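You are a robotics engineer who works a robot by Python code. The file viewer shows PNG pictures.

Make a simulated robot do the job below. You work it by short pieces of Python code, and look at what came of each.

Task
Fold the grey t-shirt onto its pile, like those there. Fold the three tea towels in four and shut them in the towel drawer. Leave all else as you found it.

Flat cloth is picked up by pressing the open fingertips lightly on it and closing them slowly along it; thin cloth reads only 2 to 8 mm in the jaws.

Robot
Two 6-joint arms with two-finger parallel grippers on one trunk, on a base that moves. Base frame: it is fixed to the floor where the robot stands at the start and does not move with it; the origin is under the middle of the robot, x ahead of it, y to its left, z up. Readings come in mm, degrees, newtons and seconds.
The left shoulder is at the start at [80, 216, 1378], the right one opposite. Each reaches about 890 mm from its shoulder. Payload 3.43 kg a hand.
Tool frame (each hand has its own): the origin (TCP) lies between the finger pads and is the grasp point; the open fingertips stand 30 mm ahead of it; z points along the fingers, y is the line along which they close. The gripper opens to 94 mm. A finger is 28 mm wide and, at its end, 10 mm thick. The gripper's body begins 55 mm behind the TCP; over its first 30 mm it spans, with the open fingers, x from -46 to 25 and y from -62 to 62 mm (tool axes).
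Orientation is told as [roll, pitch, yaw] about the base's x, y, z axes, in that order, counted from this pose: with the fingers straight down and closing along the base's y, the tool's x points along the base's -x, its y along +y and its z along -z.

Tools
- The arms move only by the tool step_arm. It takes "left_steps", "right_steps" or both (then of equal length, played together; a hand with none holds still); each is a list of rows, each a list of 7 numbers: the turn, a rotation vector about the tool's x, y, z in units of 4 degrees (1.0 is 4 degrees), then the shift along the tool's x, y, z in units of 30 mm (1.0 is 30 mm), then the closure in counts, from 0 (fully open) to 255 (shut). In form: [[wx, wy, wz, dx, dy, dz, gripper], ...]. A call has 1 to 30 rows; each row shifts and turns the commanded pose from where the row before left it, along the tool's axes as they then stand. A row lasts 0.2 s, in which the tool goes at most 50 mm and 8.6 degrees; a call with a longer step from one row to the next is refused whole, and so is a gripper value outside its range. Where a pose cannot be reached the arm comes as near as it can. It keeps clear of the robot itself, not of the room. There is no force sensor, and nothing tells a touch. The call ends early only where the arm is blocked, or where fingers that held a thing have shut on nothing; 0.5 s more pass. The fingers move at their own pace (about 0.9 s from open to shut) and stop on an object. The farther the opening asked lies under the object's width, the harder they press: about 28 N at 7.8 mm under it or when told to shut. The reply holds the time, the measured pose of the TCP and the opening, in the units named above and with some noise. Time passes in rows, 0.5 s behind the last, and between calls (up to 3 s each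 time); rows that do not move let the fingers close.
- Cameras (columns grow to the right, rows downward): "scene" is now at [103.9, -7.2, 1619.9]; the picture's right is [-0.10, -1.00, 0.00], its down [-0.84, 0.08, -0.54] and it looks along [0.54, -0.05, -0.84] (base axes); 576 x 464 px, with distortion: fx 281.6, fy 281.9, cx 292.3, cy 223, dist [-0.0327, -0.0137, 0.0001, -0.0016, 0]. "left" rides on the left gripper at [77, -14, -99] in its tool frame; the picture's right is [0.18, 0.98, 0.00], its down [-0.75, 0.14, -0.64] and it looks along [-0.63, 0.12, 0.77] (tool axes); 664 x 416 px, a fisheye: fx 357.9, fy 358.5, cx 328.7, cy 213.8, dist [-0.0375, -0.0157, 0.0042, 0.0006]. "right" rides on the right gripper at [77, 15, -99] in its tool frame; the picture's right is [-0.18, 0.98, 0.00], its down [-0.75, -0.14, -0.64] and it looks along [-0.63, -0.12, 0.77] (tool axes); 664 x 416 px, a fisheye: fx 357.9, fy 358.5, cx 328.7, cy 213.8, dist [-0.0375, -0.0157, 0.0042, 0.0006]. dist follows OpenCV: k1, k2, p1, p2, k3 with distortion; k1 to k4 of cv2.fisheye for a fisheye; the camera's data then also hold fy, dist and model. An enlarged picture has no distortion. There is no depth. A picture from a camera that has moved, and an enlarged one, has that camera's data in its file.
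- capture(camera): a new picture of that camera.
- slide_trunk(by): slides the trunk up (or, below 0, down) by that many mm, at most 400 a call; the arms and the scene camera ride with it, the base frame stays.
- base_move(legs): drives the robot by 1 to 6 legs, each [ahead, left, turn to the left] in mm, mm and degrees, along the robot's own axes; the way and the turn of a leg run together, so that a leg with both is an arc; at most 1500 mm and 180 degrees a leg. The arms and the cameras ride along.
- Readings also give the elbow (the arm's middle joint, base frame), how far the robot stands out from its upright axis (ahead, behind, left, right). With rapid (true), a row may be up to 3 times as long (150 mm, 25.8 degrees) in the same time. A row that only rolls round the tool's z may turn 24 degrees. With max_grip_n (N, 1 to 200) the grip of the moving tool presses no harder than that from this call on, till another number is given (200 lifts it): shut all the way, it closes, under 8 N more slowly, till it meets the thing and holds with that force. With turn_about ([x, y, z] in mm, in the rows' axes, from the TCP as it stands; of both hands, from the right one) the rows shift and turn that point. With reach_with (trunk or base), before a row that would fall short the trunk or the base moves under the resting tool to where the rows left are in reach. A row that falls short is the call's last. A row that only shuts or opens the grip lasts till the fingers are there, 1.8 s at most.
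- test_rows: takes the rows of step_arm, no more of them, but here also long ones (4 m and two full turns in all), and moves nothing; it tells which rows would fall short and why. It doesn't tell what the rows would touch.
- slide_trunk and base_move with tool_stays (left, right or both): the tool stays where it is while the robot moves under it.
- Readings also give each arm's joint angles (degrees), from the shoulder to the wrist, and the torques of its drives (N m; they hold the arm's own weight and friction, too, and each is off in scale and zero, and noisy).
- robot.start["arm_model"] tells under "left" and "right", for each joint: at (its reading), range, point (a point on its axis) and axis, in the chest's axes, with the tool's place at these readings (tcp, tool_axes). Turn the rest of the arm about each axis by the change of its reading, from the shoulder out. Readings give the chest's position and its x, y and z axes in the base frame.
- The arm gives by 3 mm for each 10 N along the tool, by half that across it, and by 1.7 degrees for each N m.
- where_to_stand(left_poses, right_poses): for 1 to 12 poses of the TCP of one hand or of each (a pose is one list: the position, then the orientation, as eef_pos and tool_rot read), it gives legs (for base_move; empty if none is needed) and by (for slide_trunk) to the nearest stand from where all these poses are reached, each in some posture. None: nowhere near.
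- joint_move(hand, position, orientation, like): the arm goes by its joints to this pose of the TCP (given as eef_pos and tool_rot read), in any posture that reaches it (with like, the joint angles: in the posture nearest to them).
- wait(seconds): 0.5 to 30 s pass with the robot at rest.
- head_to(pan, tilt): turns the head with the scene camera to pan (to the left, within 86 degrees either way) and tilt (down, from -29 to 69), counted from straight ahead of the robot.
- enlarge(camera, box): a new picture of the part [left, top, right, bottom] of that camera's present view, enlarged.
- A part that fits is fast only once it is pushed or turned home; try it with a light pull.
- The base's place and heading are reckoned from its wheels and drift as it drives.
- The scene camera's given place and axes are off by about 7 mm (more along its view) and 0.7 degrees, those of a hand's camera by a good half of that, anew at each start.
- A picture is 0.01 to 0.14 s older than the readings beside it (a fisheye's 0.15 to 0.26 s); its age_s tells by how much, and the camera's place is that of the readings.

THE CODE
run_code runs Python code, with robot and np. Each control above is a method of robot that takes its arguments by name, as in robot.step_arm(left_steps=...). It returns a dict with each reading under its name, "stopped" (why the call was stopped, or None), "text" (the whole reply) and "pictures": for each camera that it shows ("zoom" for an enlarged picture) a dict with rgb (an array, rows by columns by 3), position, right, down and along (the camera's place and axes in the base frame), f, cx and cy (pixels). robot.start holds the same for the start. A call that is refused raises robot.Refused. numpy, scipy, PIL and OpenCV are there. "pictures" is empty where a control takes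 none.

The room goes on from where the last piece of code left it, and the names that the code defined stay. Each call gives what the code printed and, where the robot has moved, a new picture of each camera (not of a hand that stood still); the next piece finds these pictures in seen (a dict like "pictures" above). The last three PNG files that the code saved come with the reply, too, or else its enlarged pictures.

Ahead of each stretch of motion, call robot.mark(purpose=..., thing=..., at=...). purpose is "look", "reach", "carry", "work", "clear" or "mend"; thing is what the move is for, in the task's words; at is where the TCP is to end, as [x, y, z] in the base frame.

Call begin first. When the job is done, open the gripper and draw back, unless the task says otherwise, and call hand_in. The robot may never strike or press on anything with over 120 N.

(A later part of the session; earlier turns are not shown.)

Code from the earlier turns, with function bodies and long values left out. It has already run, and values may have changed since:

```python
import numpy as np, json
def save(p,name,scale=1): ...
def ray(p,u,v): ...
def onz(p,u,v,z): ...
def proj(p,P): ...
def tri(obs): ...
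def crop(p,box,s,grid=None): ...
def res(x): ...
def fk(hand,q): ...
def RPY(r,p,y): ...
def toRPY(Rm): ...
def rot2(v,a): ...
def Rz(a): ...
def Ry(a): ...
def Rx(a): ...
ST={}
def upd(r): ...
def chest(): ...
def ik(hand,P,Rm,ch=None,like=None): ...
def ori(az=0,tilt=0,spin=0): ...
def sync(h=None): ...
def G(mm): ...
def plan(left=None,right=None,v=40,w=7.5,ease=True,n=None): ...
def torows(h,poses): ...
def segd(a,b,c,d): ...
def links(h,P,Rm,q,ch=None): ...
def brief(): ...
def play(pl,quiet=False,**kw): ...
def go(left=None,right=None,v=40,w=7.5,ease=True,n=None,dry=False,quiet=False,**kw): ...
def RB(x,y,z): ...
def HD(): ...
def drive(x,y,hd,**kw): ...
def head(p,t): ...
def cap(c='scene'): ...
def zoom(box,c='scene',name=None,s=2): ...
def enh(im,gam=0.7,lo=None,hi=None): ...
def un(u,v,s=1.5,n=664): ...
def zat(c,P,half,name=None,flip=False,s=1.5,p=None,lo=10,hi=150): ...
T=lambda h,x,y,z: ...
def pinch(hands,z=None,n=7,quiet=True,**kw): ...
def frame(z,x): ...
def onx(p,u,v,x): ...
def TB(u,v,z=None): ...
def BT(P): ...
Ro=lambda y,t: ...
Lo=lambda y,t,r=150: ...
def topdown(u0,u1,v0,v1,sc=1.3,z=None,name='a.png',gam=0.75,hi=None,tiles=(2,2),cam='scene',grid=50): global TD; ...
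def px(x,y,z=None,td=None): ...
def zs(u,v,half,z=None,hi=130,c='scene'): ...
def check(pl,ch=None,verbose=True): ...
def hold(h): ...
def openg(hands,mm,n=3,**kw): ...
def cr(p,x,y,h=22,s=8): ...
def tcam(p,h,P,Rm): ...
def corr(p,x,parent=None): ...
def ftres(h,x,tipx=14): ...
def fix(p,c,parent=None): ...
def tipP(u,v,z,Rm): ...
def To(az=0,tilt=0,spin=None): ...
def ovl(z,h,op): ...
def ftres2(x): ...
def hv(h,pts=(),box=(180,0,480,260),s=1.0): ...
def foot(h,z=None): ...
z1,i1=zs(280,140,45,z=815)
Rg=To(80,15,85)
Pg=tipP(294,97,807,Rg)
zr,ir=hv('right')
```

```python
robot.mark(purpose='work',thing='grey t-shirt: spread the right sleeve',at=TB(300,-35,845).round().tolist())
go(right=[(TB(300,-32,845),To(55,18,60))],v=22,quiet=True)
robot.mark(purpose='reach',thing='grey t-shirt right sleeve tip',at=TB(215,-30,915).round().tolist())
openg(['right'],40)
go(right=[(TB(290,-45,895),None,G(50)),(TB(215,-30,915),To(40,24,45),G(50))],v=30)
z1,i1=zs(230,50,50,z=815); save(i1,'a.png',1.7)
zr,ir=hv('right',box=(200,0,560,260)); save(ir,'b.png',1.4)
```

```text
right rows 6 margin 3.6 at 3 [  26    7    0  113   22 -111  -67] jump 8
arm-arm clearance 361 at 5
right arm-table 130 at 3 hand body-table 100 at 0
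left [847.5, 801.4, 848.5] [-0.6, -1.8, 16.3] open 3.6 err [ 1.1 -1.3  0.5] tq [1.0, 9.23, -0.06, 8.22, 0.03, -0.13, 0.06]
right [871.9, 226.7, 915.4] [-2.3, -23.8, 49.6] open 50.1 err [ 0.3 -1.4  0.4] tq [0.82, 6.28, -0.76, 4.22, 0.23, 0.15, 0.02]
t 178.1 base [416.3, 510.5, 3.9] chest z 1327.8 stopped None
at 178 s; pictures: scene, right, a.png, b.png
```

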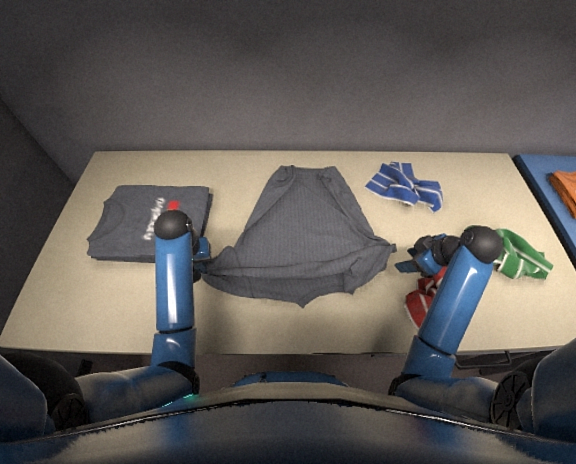

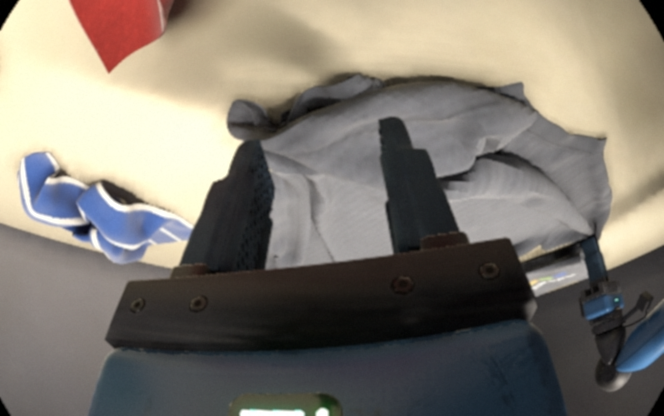

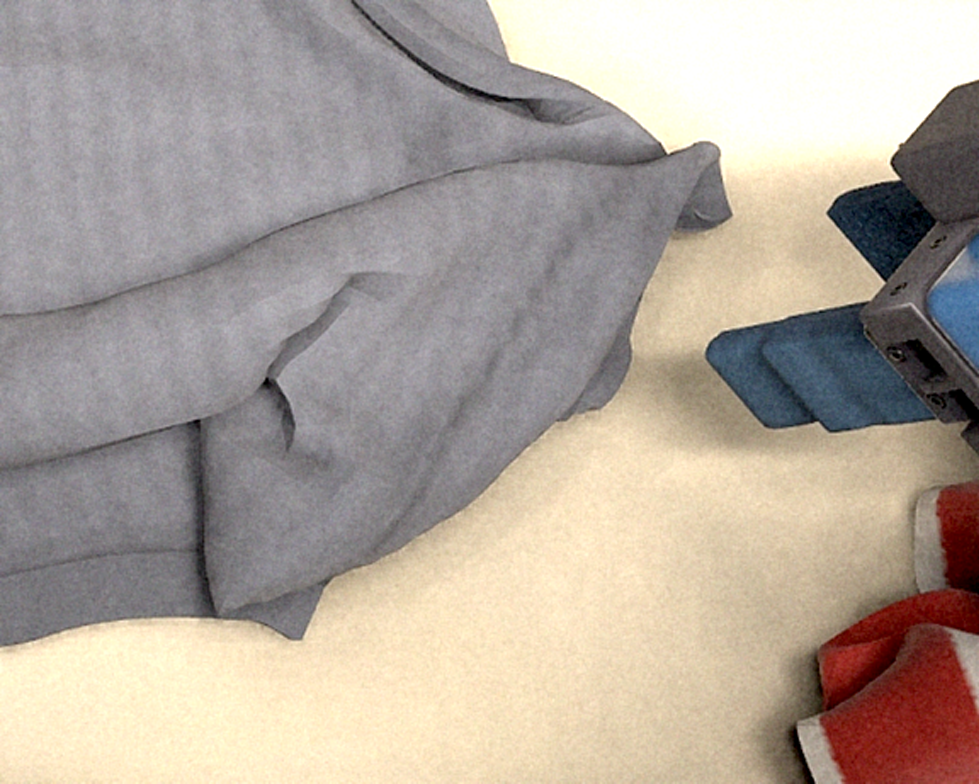

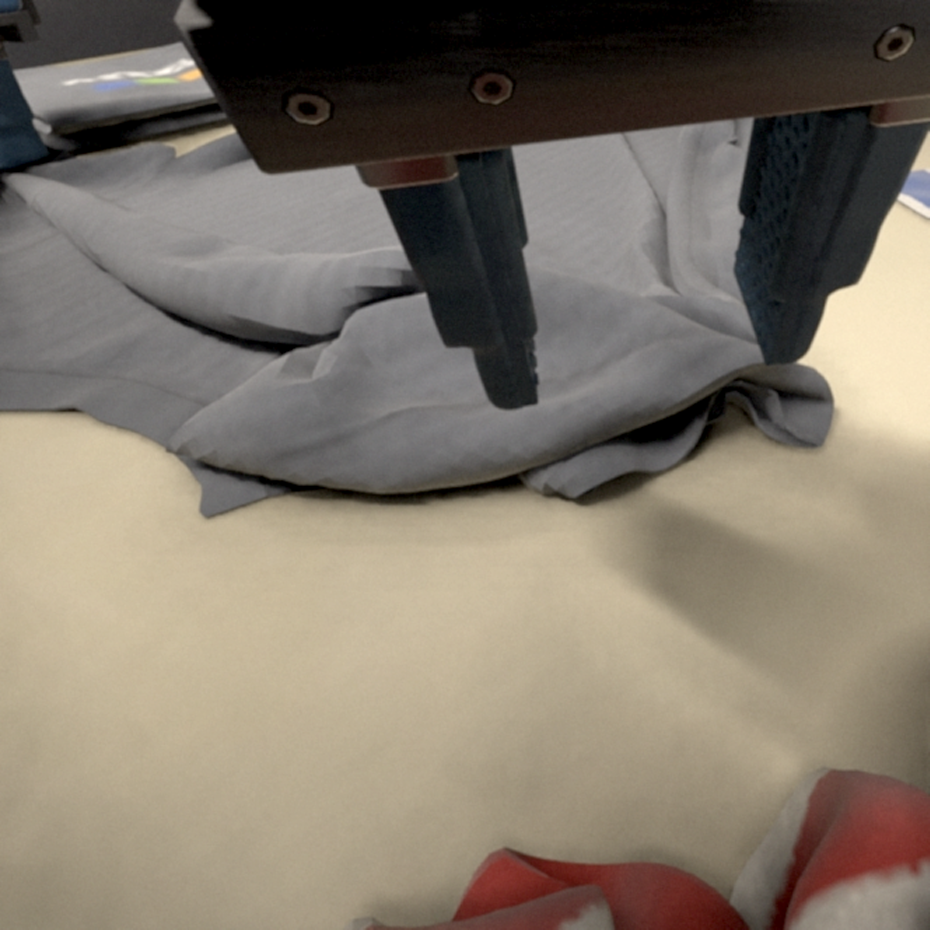

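```python
for a,b in(((600,407),(578,498)),((560,420),(525,478)),((632,350),(690,452)),((222,612),(170,447))):
    X,e_=tri([(z1,a[0]/1.7,a[1]/1.7),(zr,*un(*b,1.4))]); print(BT(X).round(),np.round(e_,1))
for a in((560,418),(600,375),(630,330),(625,375),(600,407)): print(a,BT(onz(z1,a[0]/1.7,a[1]/1.7,815)).round(),BT(onz(z1,a[0]/1.7,a[1]/1.7,804)).round())
z1b,i1=zs(250,20,22,z=810); save(i1,'a.png',1.4)
zrb,ir=hv('right',box=(270,40,410,150)); save(ir,'b.png',1.2)
```

```text
[234.  13. 801.] [0.9 0.9]
[227.  28. 808.] [0.8 0.8]
[263.  -6. 799.] [9.3 9.3]
[166. 138. 812.] [1.2 1.2]
(560, 418) [223.  31. 815.] [228.  27. 804.]
(600, 375) [237.  16. 815.] [242.  12. 804.]
(630, 330) [252.   4. 815.] [258.  -0. 804.]
(625, 375) [237.   8. 815.] [242.   4. 804.]
(600, 407) [227.  18. 815.] [232.  14. 804.]
at 178 s; pictures: a.png, b.png
```

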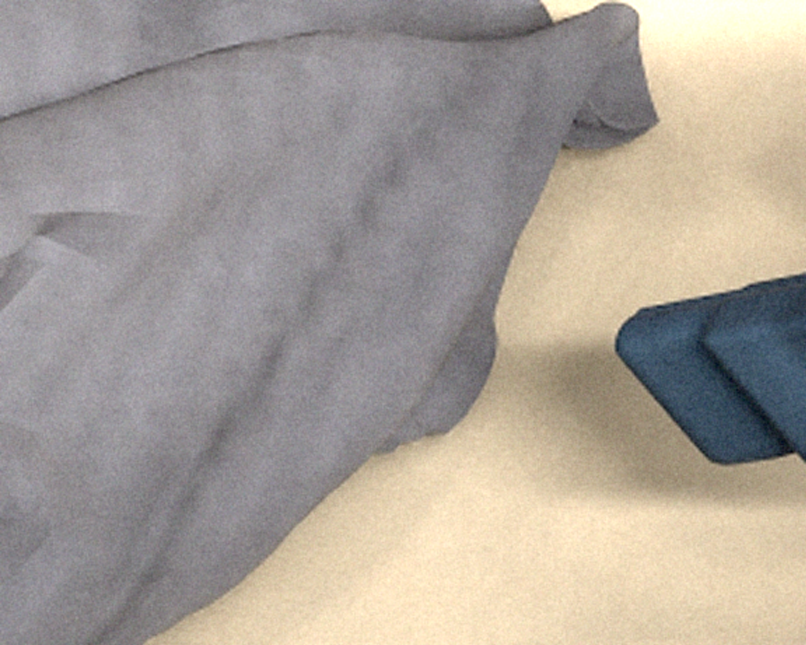

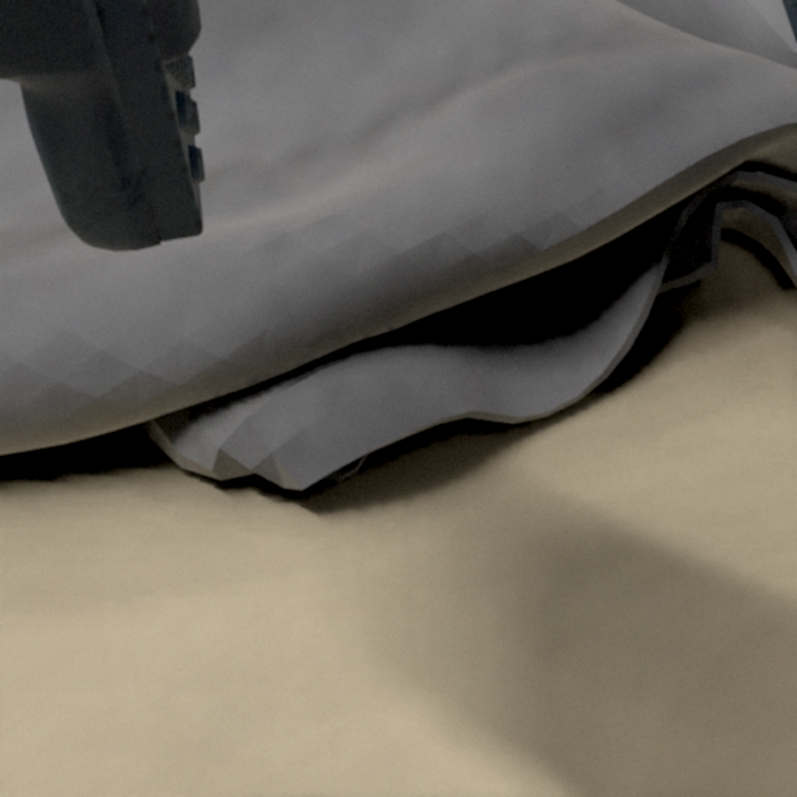

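```python
Rg=To(0,0,48); Pg=TB(238,9,830.5)
robot.mark(purpose='reach',thing='grey t-shirt right sleeve tip',at=Pg.round().tolist())
go(right=[(TB(230,-2,860),To(45,6,48),G(52)),(Pg,Rg,G(52))],v=22)
zr,ir=hv('right'); save(ir,'b.png',1.2)
```

```text
right rows 6 margin 4.2 at 2 [  17    3    0  113    9 -111  -60] jump 6
arm-arm clearance 353 at 5
right arm-table 126 at 5 hand body-table 85 at 5
left [846.9, 801.6, 848.7] [-0.6, -1.9, 16.2] open 3.6 err [ 0.5 -1.1  0.7] tq [0.97, 9.33, 0.14, 7.79, 0.1, -0.07, 0.05]
right [891.9, 266.6, 832.7] [-0.5, -0.2, 52.0] open 50.1 err [ 0.1 -2.   2.2] tq [1.02, 6.09, -0.84, 3.39, 0.03, 0.01, 0.08]
t 179.6 base [416.3, 510.5, 3.9] chest z 1327.9 stopped None
at 180 s; pictures: scene, right, b.png
```

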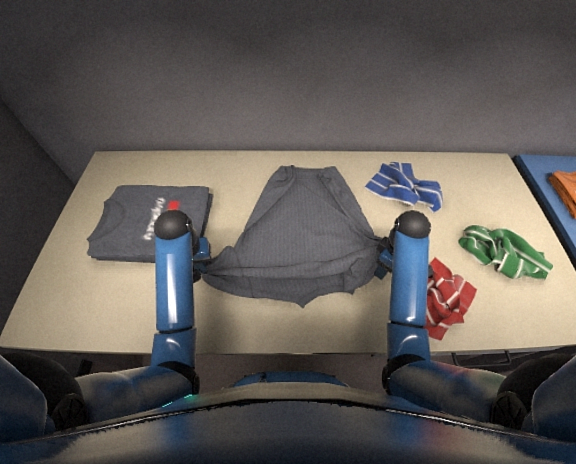

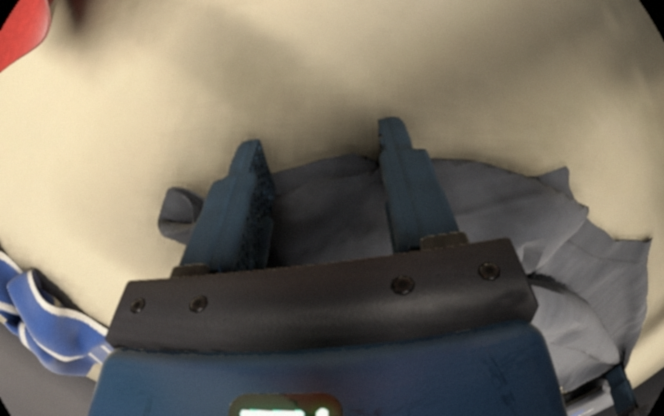

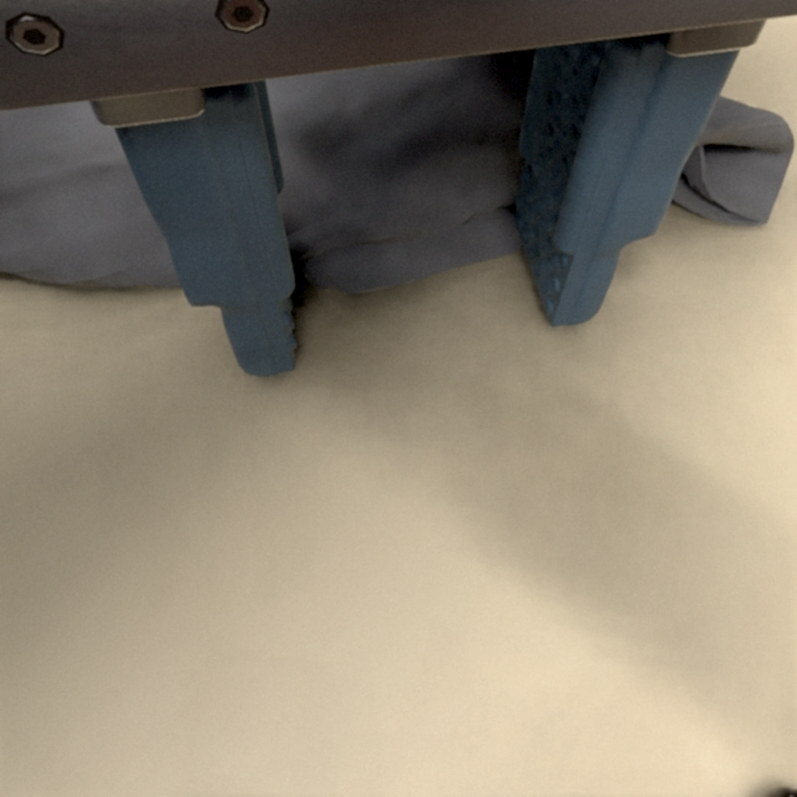

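```python
pinch(['right'],n=7)
if ST['right_opening']>1.5:
    robot.mark(purpose='work',thing='grey t-shirt: spread the right sleeve',at=TB(215,-90,905).round().tolist())
    go(right=[(TB(228,-25,860),To(50,10,52)),(TB(215,-90,905),To(50,26,58))],v=20)
topdown(-30,780,-160,620,1.2)
```

```text
pinch [('right', 8.4, [892.5, 267.4, 832.5])]
right rows 8 margin 1.0 at 7 [  37    7    0  111   29 -114  -83] jump 4
arm-arm clearance 355 at 0
right arm-table 127 at 0 hand body-table 90 at 0
left [847.5, 801.1, 848.5] [-0.8, -1.8, 16.3] open 3.9 err [ 1.1 -1.6  0.5] tq [1.58, 9.7, 0.29, 8.08, -0.45, -0.1, 0.04]
right [876.2, 166.8, 905.3] [-3.9, -25.7, 63.0] open 7.6 err [ 0.4 -1.4  0.3] tq [1.29, 7.75, -0.57, 4.46, -0.08, 0.32, 0.1]
t 189.9 base [416.3, 510.5, 3.9] chest z 1327.7 stopped None
at 190 s; pictures: scene, right, a.png
```

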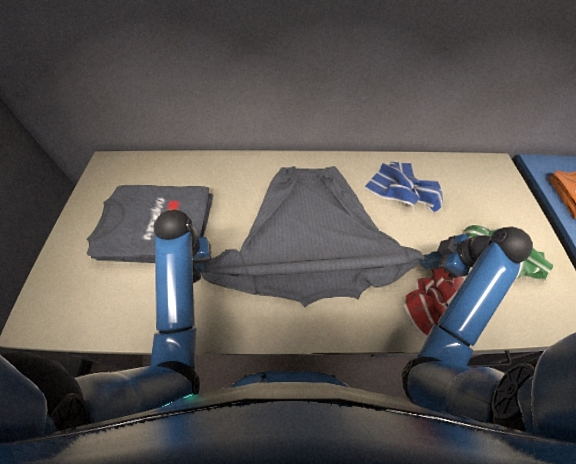

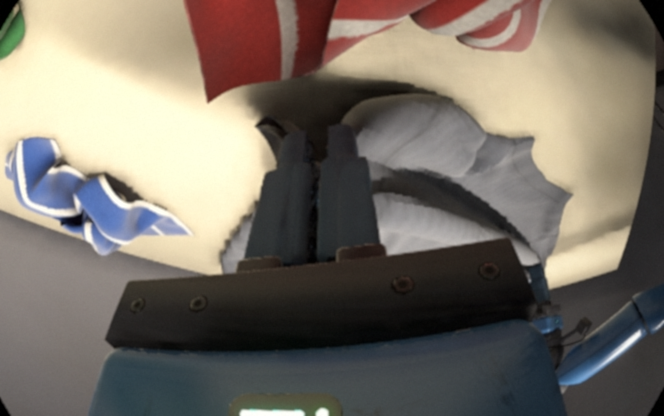

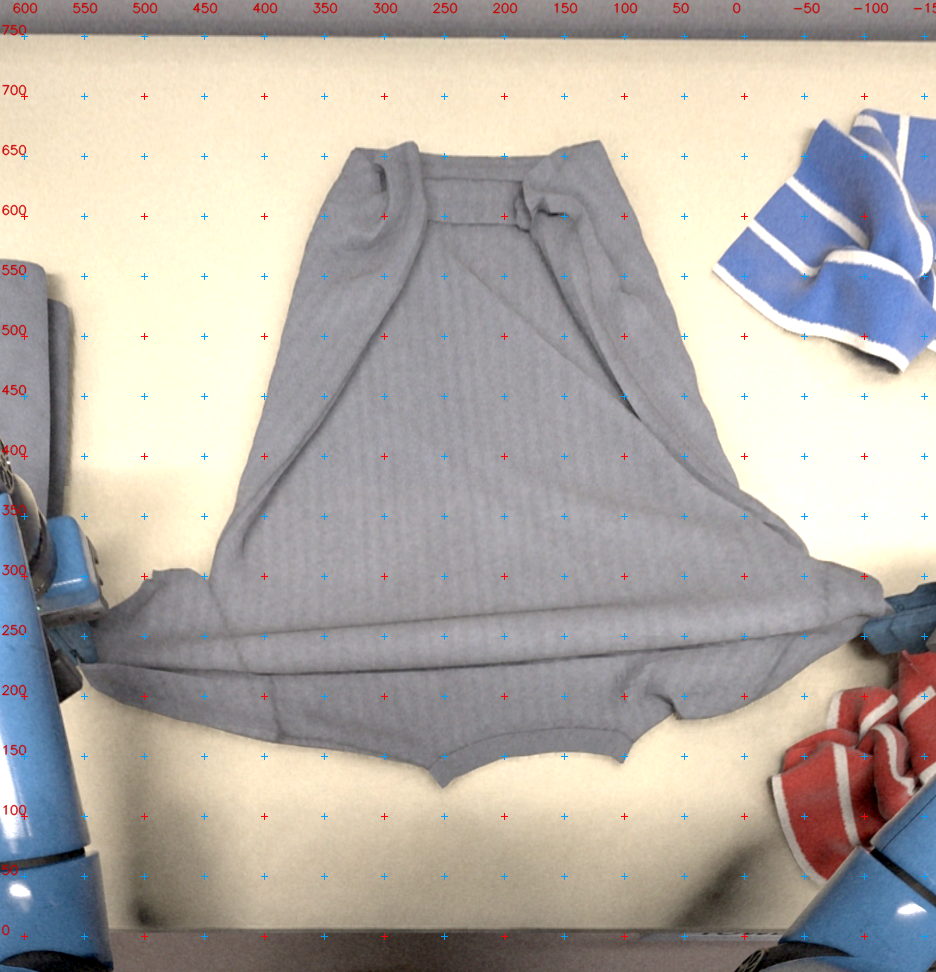

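```python
robot.mark(purpose='work',thing='grey t-shirt: lay the sleeves down',at=TB(240,-88,845).round().tolist())
go(right=[(TB(243,-88,848),To(50,14,55))],left=[(TB(230,548,840),)],v=20,quiet=True)
robot.mark(purpose='reach',thing='grey t-shirt shoulders',at=TB(200,-40,910).round().tolist())
openg(['left','right'],40)
go(right=[(TB(238,-95,895),To(45,22,50),G(48)),(TB(205,-50,915),To(10,24,10),G(48))],left=[(TB(228,545,890),To(0,14,10),G(48)),(TB(175,450,915),To(-10,24,-5),G(48))],v=30)
topdown(-30,480,-160,620,1.4)
```

```text
left rows 9 margin 6.4 at 0 [   8    2    0  111    1 -109    4] jump 7
right rows 9 margin 4.5 at 1 [  33    9    0  106   20 -110  -76] jump 8
arm-arm clearance 336 at 8
left arm-table 130 at 0 hand body-table 104 at 0
right arm-table 130 at 0 hand body-table 104 at 0
left [798.9, 702.8, 915.5] [-2.3, -23.9, -0.6] open 47.9 err [ 0.7 -1.3  0.5] tq [1.12, 3.96, 0.21, 7.74, 0.13, 0.32, 0.06]
right [863.3, 205.9, 915.1] [-0.2, -24.3, 13.9] open 47.6 err [ 0.3 -1.5  0.1] tq [1.53, 5.51, -0.54, 4.14, 0.19, 0.24, -0.06]
t 195.3 base [416.3, 510.5, 3.9] chest z 1327.7 stopped None
at 195 s; pictures: scene, right, left, a.png
```

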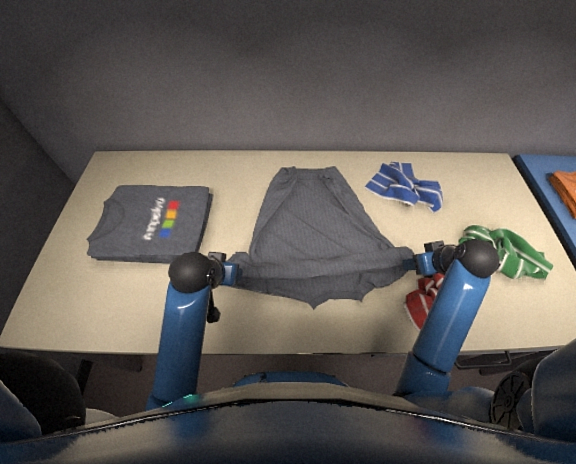

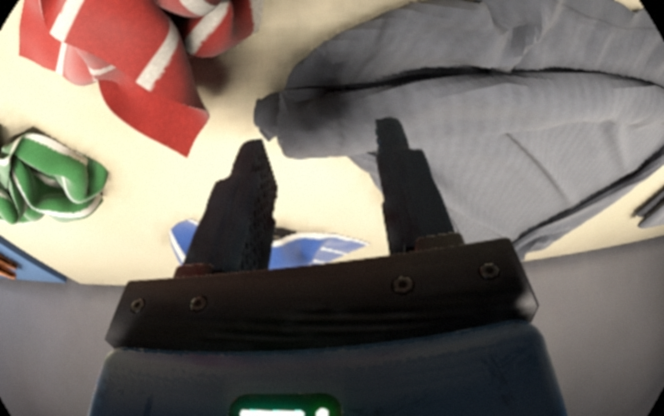

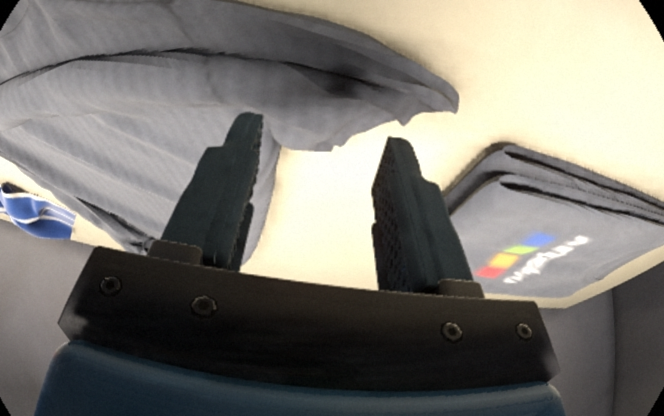

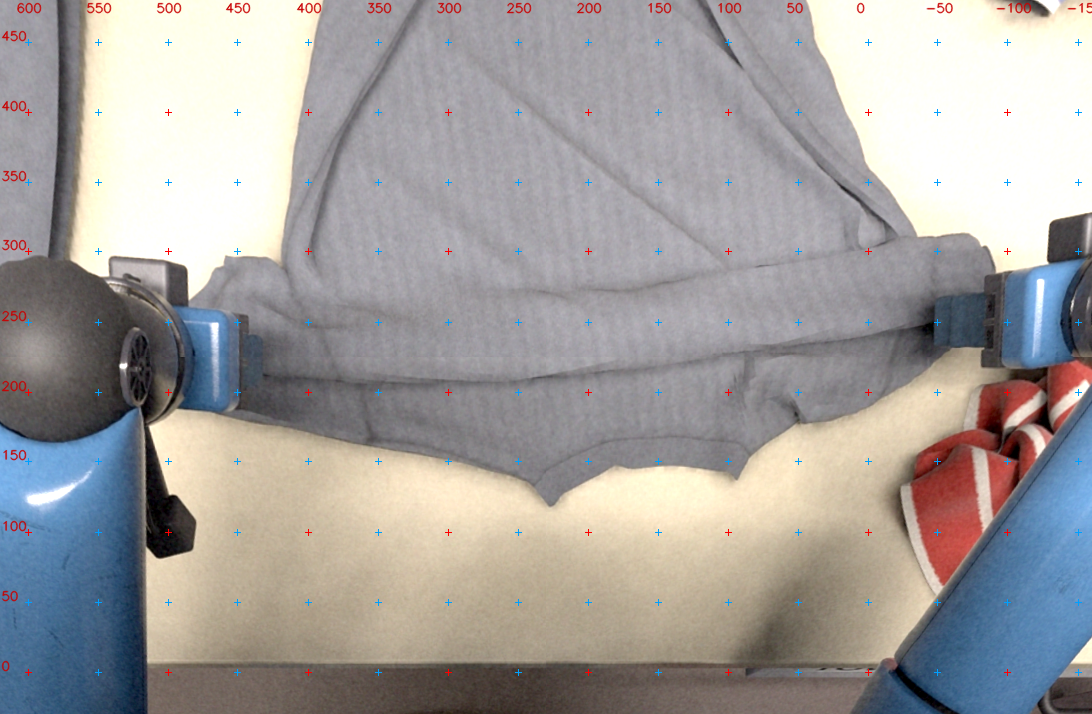

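```python
robot.mark(purpose='reach',thing='grey t-shirt shoulders',at=TB(206,-6,831).round().tolist())
upd(robot.slide_trunk(by=75)); sync()
go(left=[(TB(174,358,880),To(0,3,-10),G(48)),(TB(176,354,831),To(0,0,-10))],right=[(TB(205,-8,880),To(0,3,15),G(48)),(TB(206,-5,831),To(0,0,15))],v=30)
zl,il=hv('left'); zr,ir=hv('right'); save(np.hstack([il,ir]),'a.png',0.8)
```

```text
left rows 8 margin 12.5 at 0 [-12 -14   0 134  -1 -98   6] jump 7
right rows 8 margin 12.2 at 2 [  20   -4    0  120    8 -103  -30] jump 6
arm-arm clearance 206 at 7
left arm-table 181 at 7 hand body-table 86 at 7
right arm-table 180 at 7 hand body-table 86 at 7
left [806.6, 608.8, 832.6] [-0.1, -0.1, -5.8] open 47.9 err [0.7 0.4 1.6] tq [0.36, 5.93, 0.06, 7.12, 0.13, -0.33, 0.1]
right [861.0, 252.9, 832.8] [-0.1, 0.2, 19.1] open 47.3 err [0.2 0.5 1.8] tq [0.93, 5.73, -0.54, 3.92, -0.07, -0.01, 0.03]
t 198.8 base [416.3, 510.5, 3.9] chest z 1403.2 stopped None
at 199 s; pictures: scene, right, left, a.png
```

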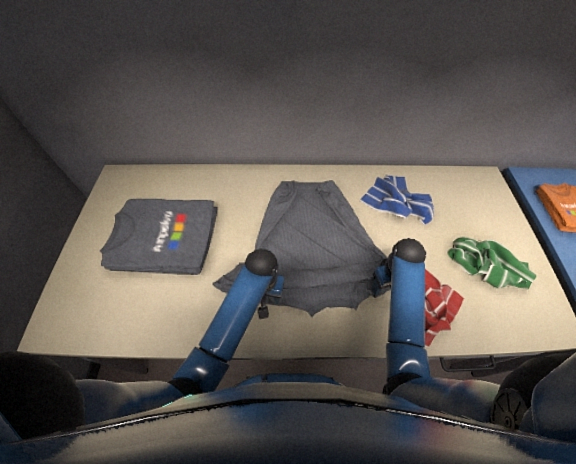

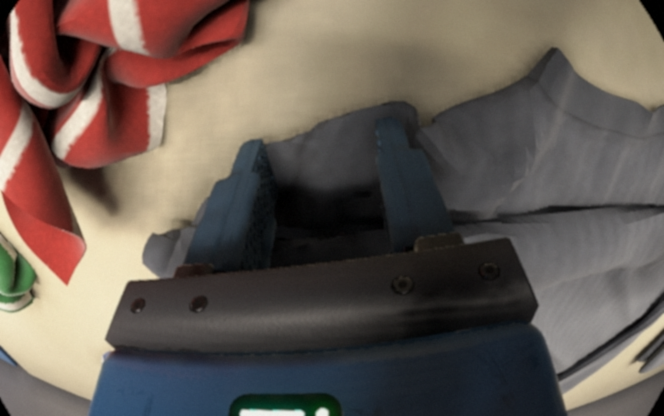

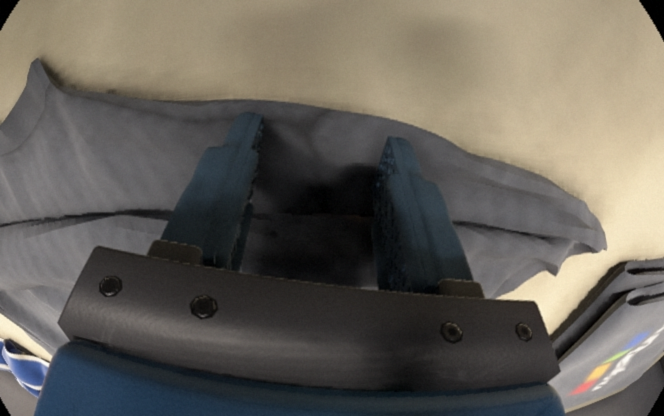

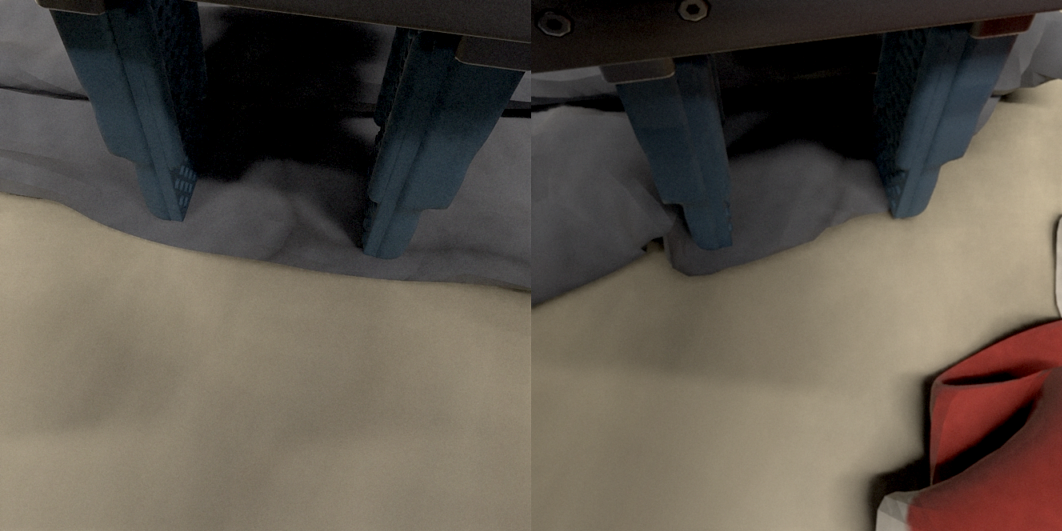

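```python
pinch(['left','right'],n=7)
robot.mark(purpose='work',thing='grey t-shirt: pull it flat by the shoulders',at=TB(85,55,880).round().tolist())
if min(ST['left_opening'],ST['right_opening'])>1.5:
    go(left=[(TB(165,385,895),To(0,5,-8)),(TB(115,415,925),To(0,6,-4)),(TB(72,425,885),To(0,4,0))],right=[(TB(188,25,895),To(0,5,12)),(TB(125,55,925),To(0,6,6)),(TB(78,65,885),To(0,4,0))],v=20)
topdown(-60,720,-120,620,1.2)
```

```text
pinch [('left', 6.7, [806.7, 608.3, 832.8]), ('right', 3.4, [860.7, 252.9, 832.9])]
left rows 13 margin 8.4 at 7 [ -20  -13    0  125   -2 -107   15] jump 4
right rows 13 margin 8.8 at 7 [   4  -13    0  125    0 -106  -12] jump 4
arm-arm clearance 206 at 0
left arm-table 186 at 0 hand body-table 93 at 0
right arm-table 186 at 0 hand body-table 93 at 0
left [697.2, 671.9, 885.2] [0.0, -4.1, 3.9] open 3.4 err [ 0.  -0.1  0.2] tq [1.3, 0.79, 0.01, 8.64, 0.06, -0.1, 0.08]
right [728.2, 313.8, 885.8] [0.0, -4.0, 4.5] open 3.4 err [-0.1  0.5  0.8] tq [1.3, 0.47, -0.67, 4.26, -0.05, 0.12, -0.02]
t 209.6 base [416.3, 510.5, 3.9] chest z 1403.1 stopped None
at 210 s; pictures: scene, right, left, a.png
```

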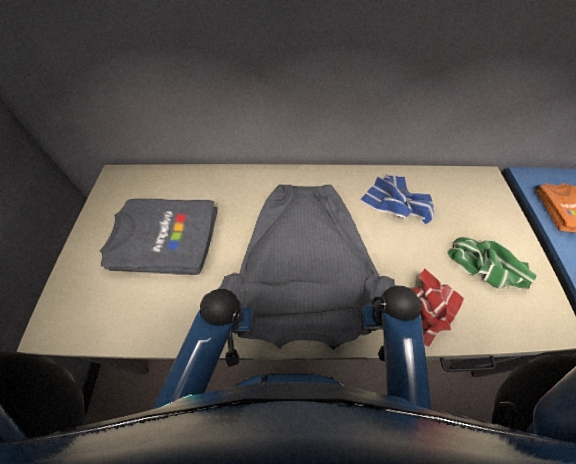

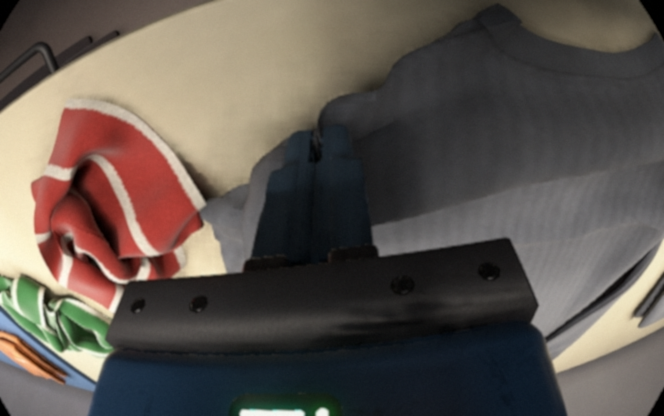

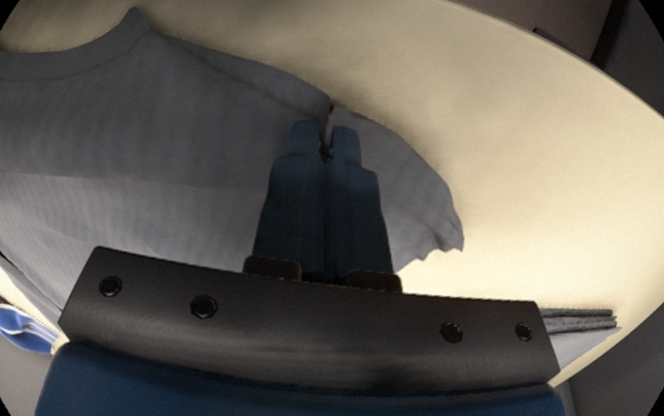

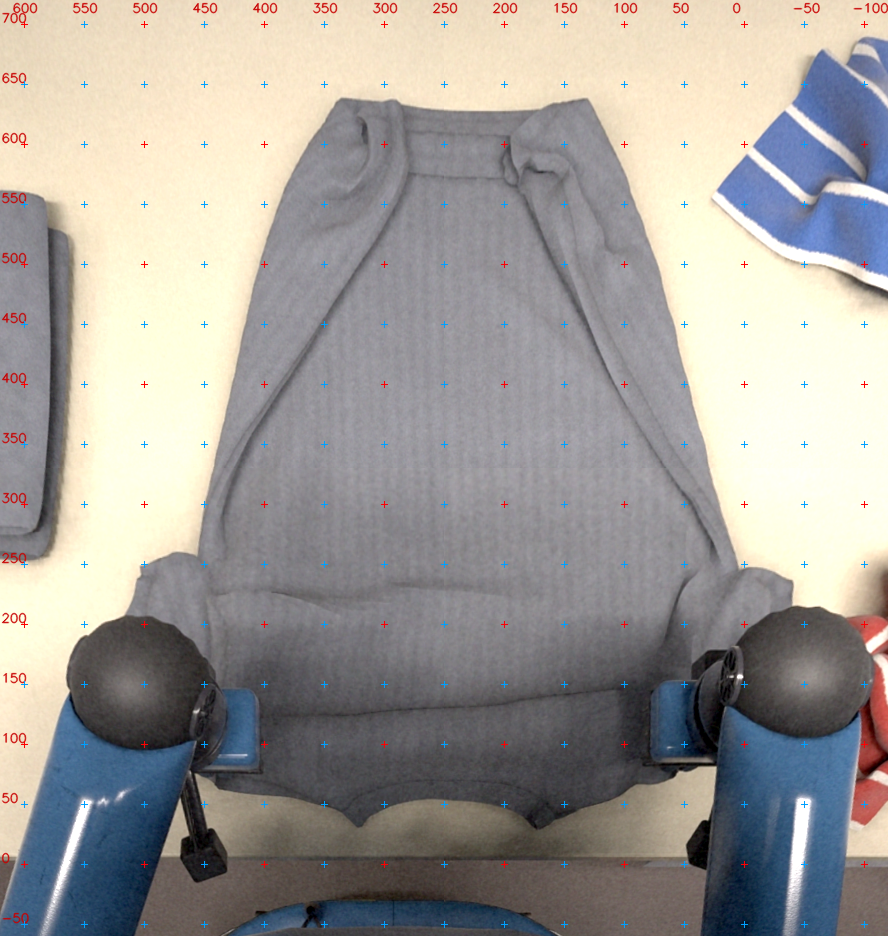

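```python
robot.mark(purpose='work',thing='grey t-shirt: fold the shoulders in',at=TB(38,170,848).round().tolist())
pl=go(left=[(TB(32,428,872),To(0,2,0)),(TB(32,415,850),To(0,0,0))],right=[(TB(34,62,872),To(0,2,0)),(TB(34,75,850),To(0,0,0))],v=18,dry=True)
if check(pl,verbose=False): play(pl)
topdown(-80,400,-120,620,1.2)
```

```text
left rows 6 margin 16.1 at 0 [-22 -24   0 126  -1 -99  22] jump 3
right rows 6 margin 16.8 at 0 [  2 -25   0 127   0 -98  -2] jump 3
arm-arm clearance 188 at 5
left arm-table 199 at 5 hand body-table 104 at 5
right arm-table 199 at 5 hand body-table 104 at 5
left [658.5, 659.2, 850.6] [0.2, -0.2, 4.0] open 3.4 err [ 0.5 -0.   0.6] tq [1.25, -0.39, 0.07, 8.5, 0.17, -0.16, 0.08]
right [684.0, 320.4, 850.8] [-0.1, 0.2, 4.1] open 3.4 err [0.3 0.2 0.8] tq [0.94, -1.33, -0.76, 4.62, -0.1, 0.03, 0.08]
t 211.3 base [416.4, 510.5, 3.9] chest z 1403.1 stopped None
at 211 s; pictures: scene, right, left, a.png
```

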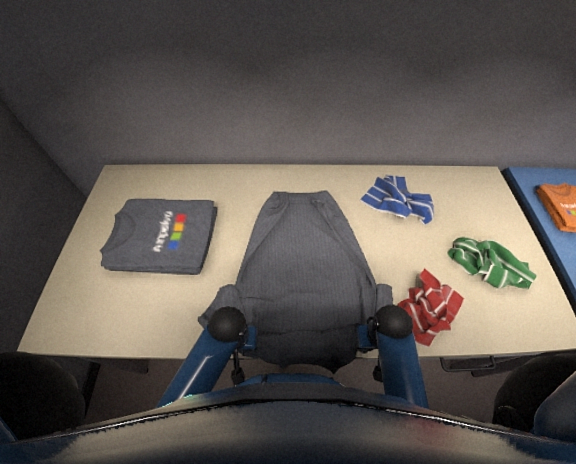

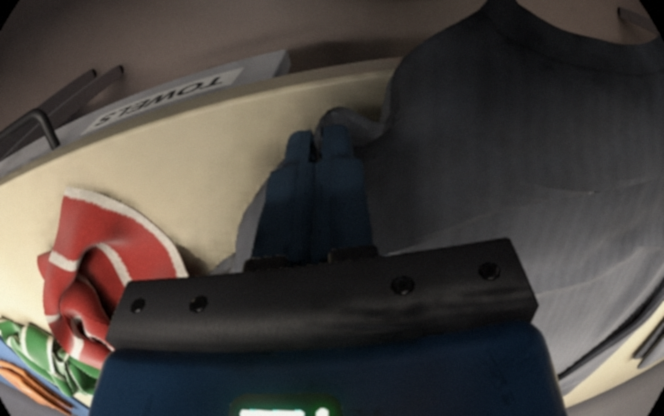

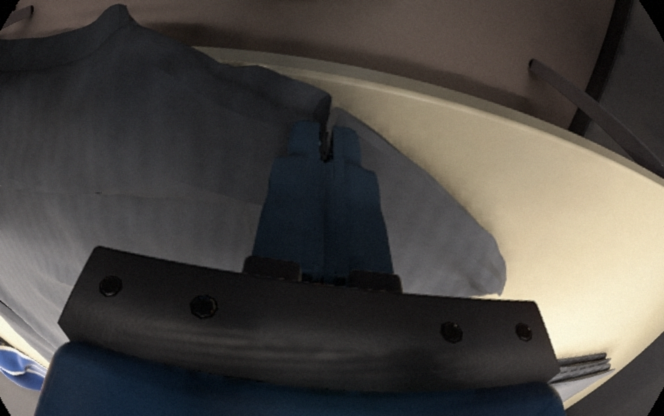

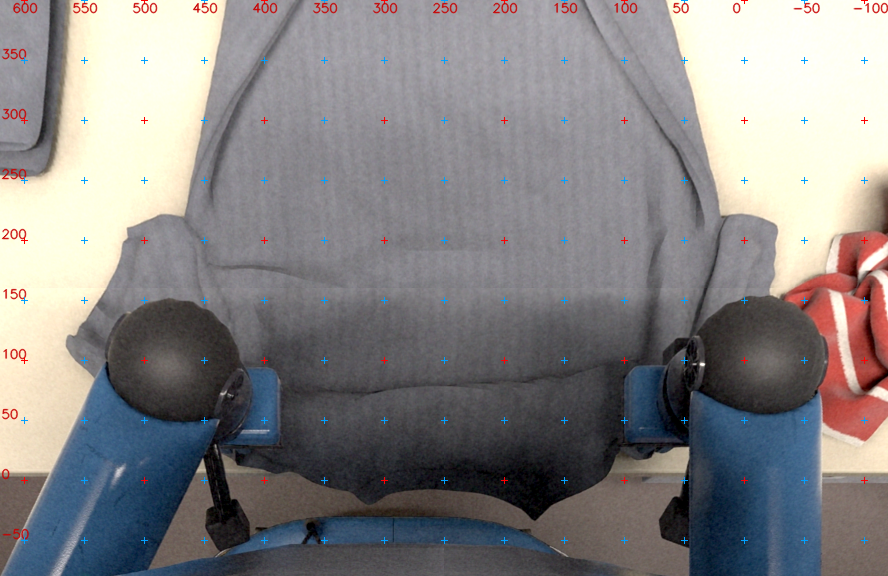

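```python
z1,i1=zs(90,245,75,hi=90); save(i1,'a.png',1.7)
zl,il=hv('left',box=(0,0,330,330)); zr,ir=hv('right',box=(330,0,664,330)); save(enh(np.hstack([il,ir]),1.0,20,170),'b.png')
```

```text
at 211 s; pictures: a.png, b.png
```

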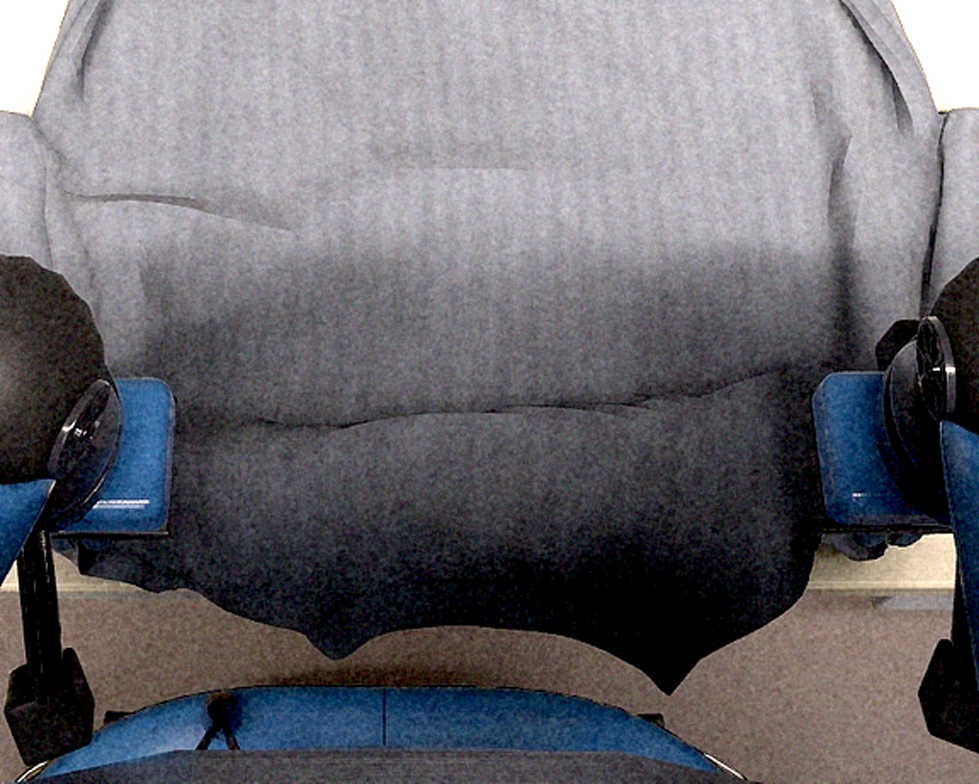

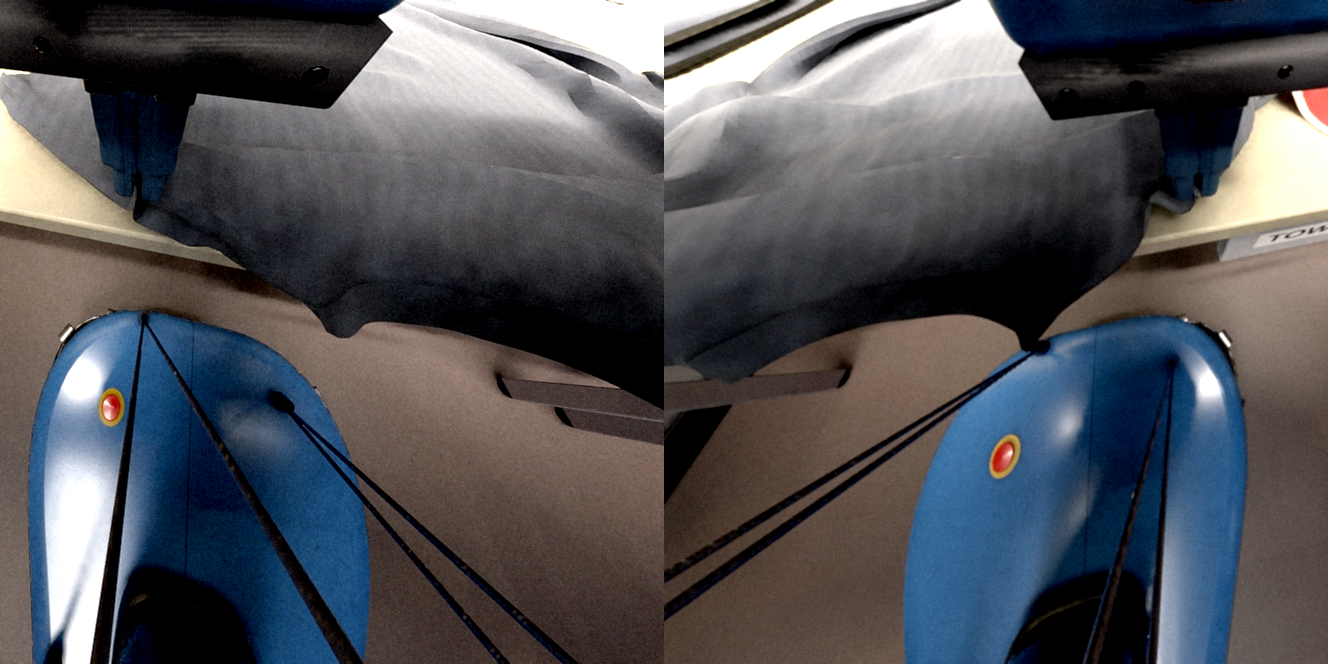

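```python
robot.mark(purpose='work',thing='grey t-shirt: fold the shoulders in',at=TB(36,166,846).round().tolist())
pl=go(left=[(TB(32,388,885),To(-90,4,0)),(TB(33,348,882),To(-90,7,0)),(TB(34,322,848),To(-90,8,0))],right=[(TB(34,100,885),To(90,4,0)),(TB(35,140,882),To(90,7,0)),(TB(36,166,848),To(90,8,0))],v=18,dry=True)
if check(pl,verbose=False): play(pl)
zl,il=hv('left',box=(100,0,600,330)); zr,ir=hv('right',box=(60,0,560,330)); save(np.hstack([il,ir]),'b.png')
```

```text
left rows 9 margin 14.9 at 2 [ -29  -25    0  127    3 -100   30] jump 3
right rows 9 margin 15.1 at 2 [  -4  -29    0  129    3 -100    5] jump 4
arm-arm clearance 24 at 8
left arm-table 195 at 8 hand body-table 93 at 8
right arm-table 195 at 8 hand body-table 93 at 8
left [666.7, 566.8, 848.7] [-8.0, -0.1, 4.2] open 3.4 err [0.2 0.2 0.7] tq [1.27, 1.73, 0.05, 8.25, 0.31, 0.02, 0.07]
right [679.0, 411.4, 849.7] [7.8, 0.3, 4.0] open 3.4 err [-0.3  0.3  1.7] tq [1.34, -0.73, -0.45, 4.21, 0.14, 0.01, 0.01]
t 213.7 base [416.3, 510.5, 3.9] chest z 1403.1 stopped None
at 214 s; pictures: scene, right, left, b.png
```

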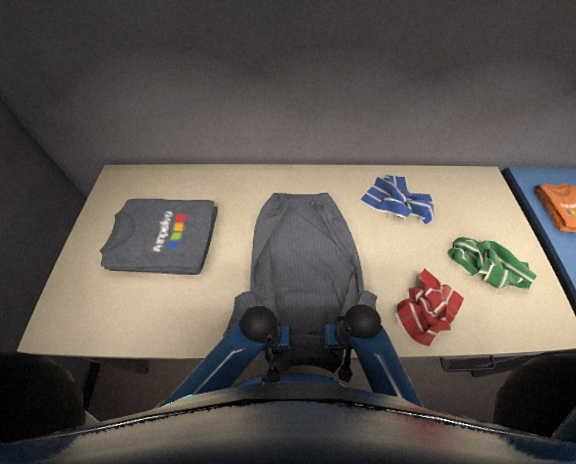

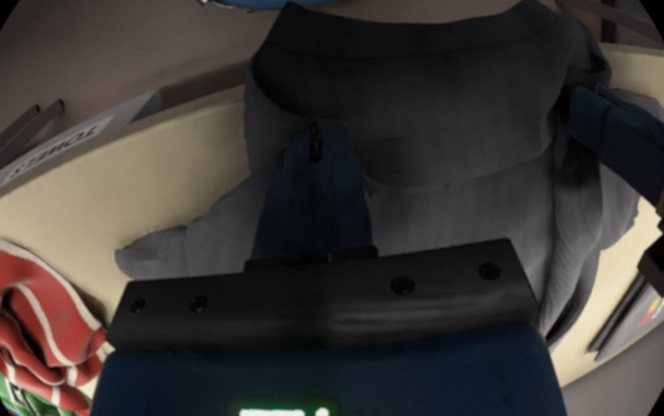

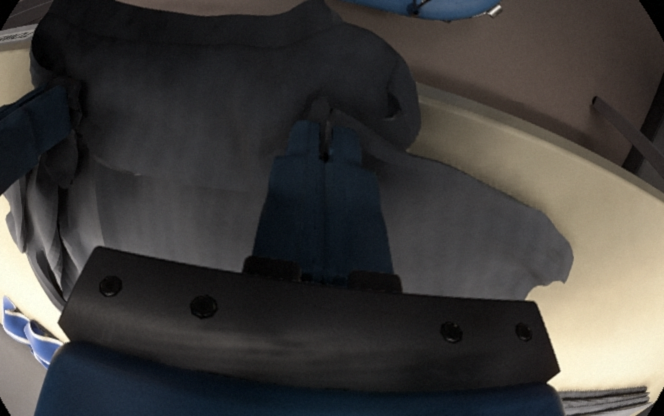

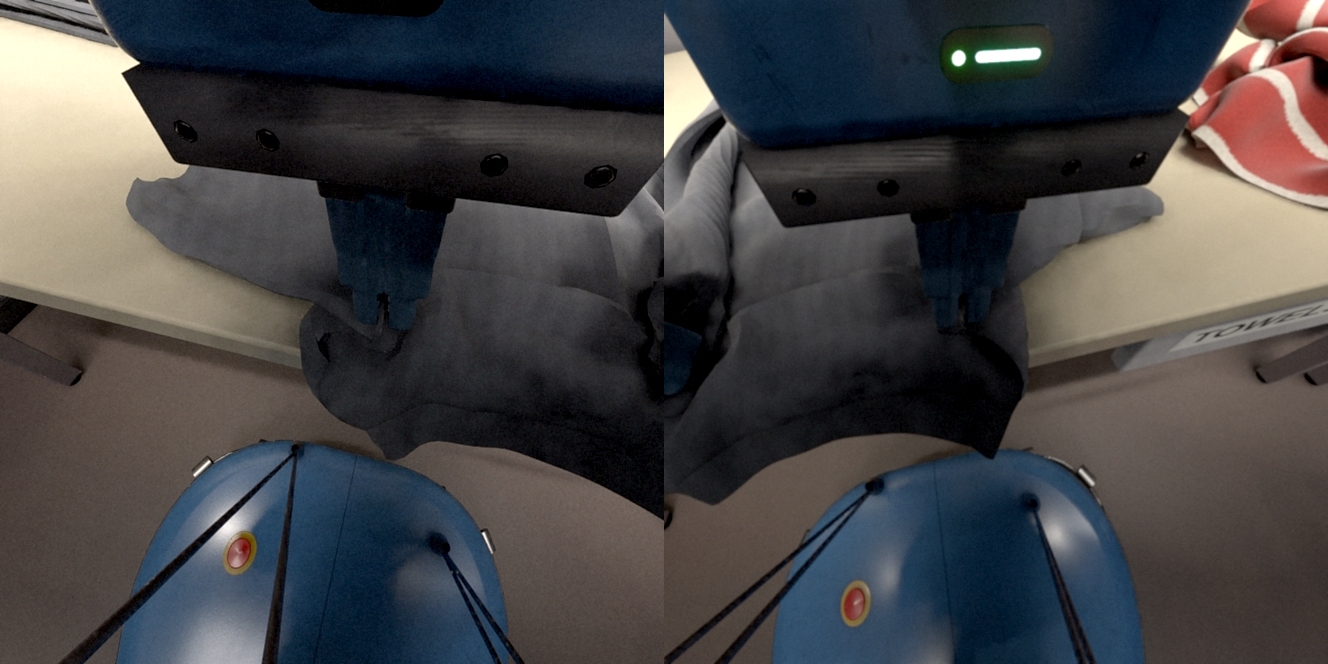

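```python
Lc=fix(seen['left'],'left'); Rc=fix(seen['right'],'right')
for uv in[(418,110),(410,70),(322,0),(30,50)]: print('L',BT(onz(Lc,*uv,812)).round(),BT(onz(Lc,*uv,800)).round())
for uv in[(246,110),(252,65),(287,3),(530,0),(610,70)]: print('R',BT(onz(Rc,*uv,812)).round(),BT(onz(Rc,*uv,800)).round())
```

```text
L [  8. 351. 812.] [ 12. 353. 800.]
L [ -7. 343. 812.] [ -4. 345. 800.]
L [-25. 306. 812.] [-24. 305. 800.]
L [  3. 140. 812.] [  7. 123. 800.]
R [  9. 143. 812.] [ 13. 141. 800.]
R [ -9. 151. 812.] [ -7. 149. 800.]
R [-31. 170. 812.] [-30. 170. 800.]
R [-24. 280. 812.] [-22. 290. 800.]
R [ 15. 349. 812.] [ 19. 364. 800.]
at 214 s; pictures: none, as the robot has not moved
```

```python
go(left=[(TB(34,348,841),To(-90,4,0))],right=[(TB(36,142,841),To(90,4,0))],v=15,quiet=True)
robot.mark(purpose='reach',thing='grey t-shirt sleeve tips',at=TB(110,-20,930).round().tolist())
openg(['left','right'],35)
go(left=[(TB(36,352,895),To(0,3,0),G(40)),(TB(100,520,935),To(-10,10,-10),G(50))],right=[(TB(38,138,895),To(0,3,0),G(40)),(TB(100,-30,935),To(10,10,10),G(50))],v=35)
topdown(-80,680,-60,560,1.3)
```

```text
left rows 9 margin 11.0 at 2 [ -39  -22    0  130   -3 -104   36] jump 10
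right rows 9 margin 10.0 at 8 [  27  -18    0  131    6 -105  -36] jump 11
arm-arm clearance 61 at 1
left arm-table 203 at 0 hand body-table 106 at 0
right arm-table 204 at 0 hand body-table 106 at 0
left [717.8, 769.3, 935.4] [0.1, -10.2, -5.9] open 50.4 err [-0.7  0.6  0.4] tq [0.24, 1.71, 0.16, 8.24, 0.03, 0.07, 0.14]
right [757.8, 220.5, 935.5] [0.3, -9.6, 14.2] open 49.8 err [1.  0.5 0.5] tq [0.53, 1.85, -0.51, 4.4, -0.04, 0.14, 0.03]
t 223.5 base [416.3, 510.5, 3.9] chest z 1403.0 stopped None
at 223 s; pictures: scene, right, left, a.png
```

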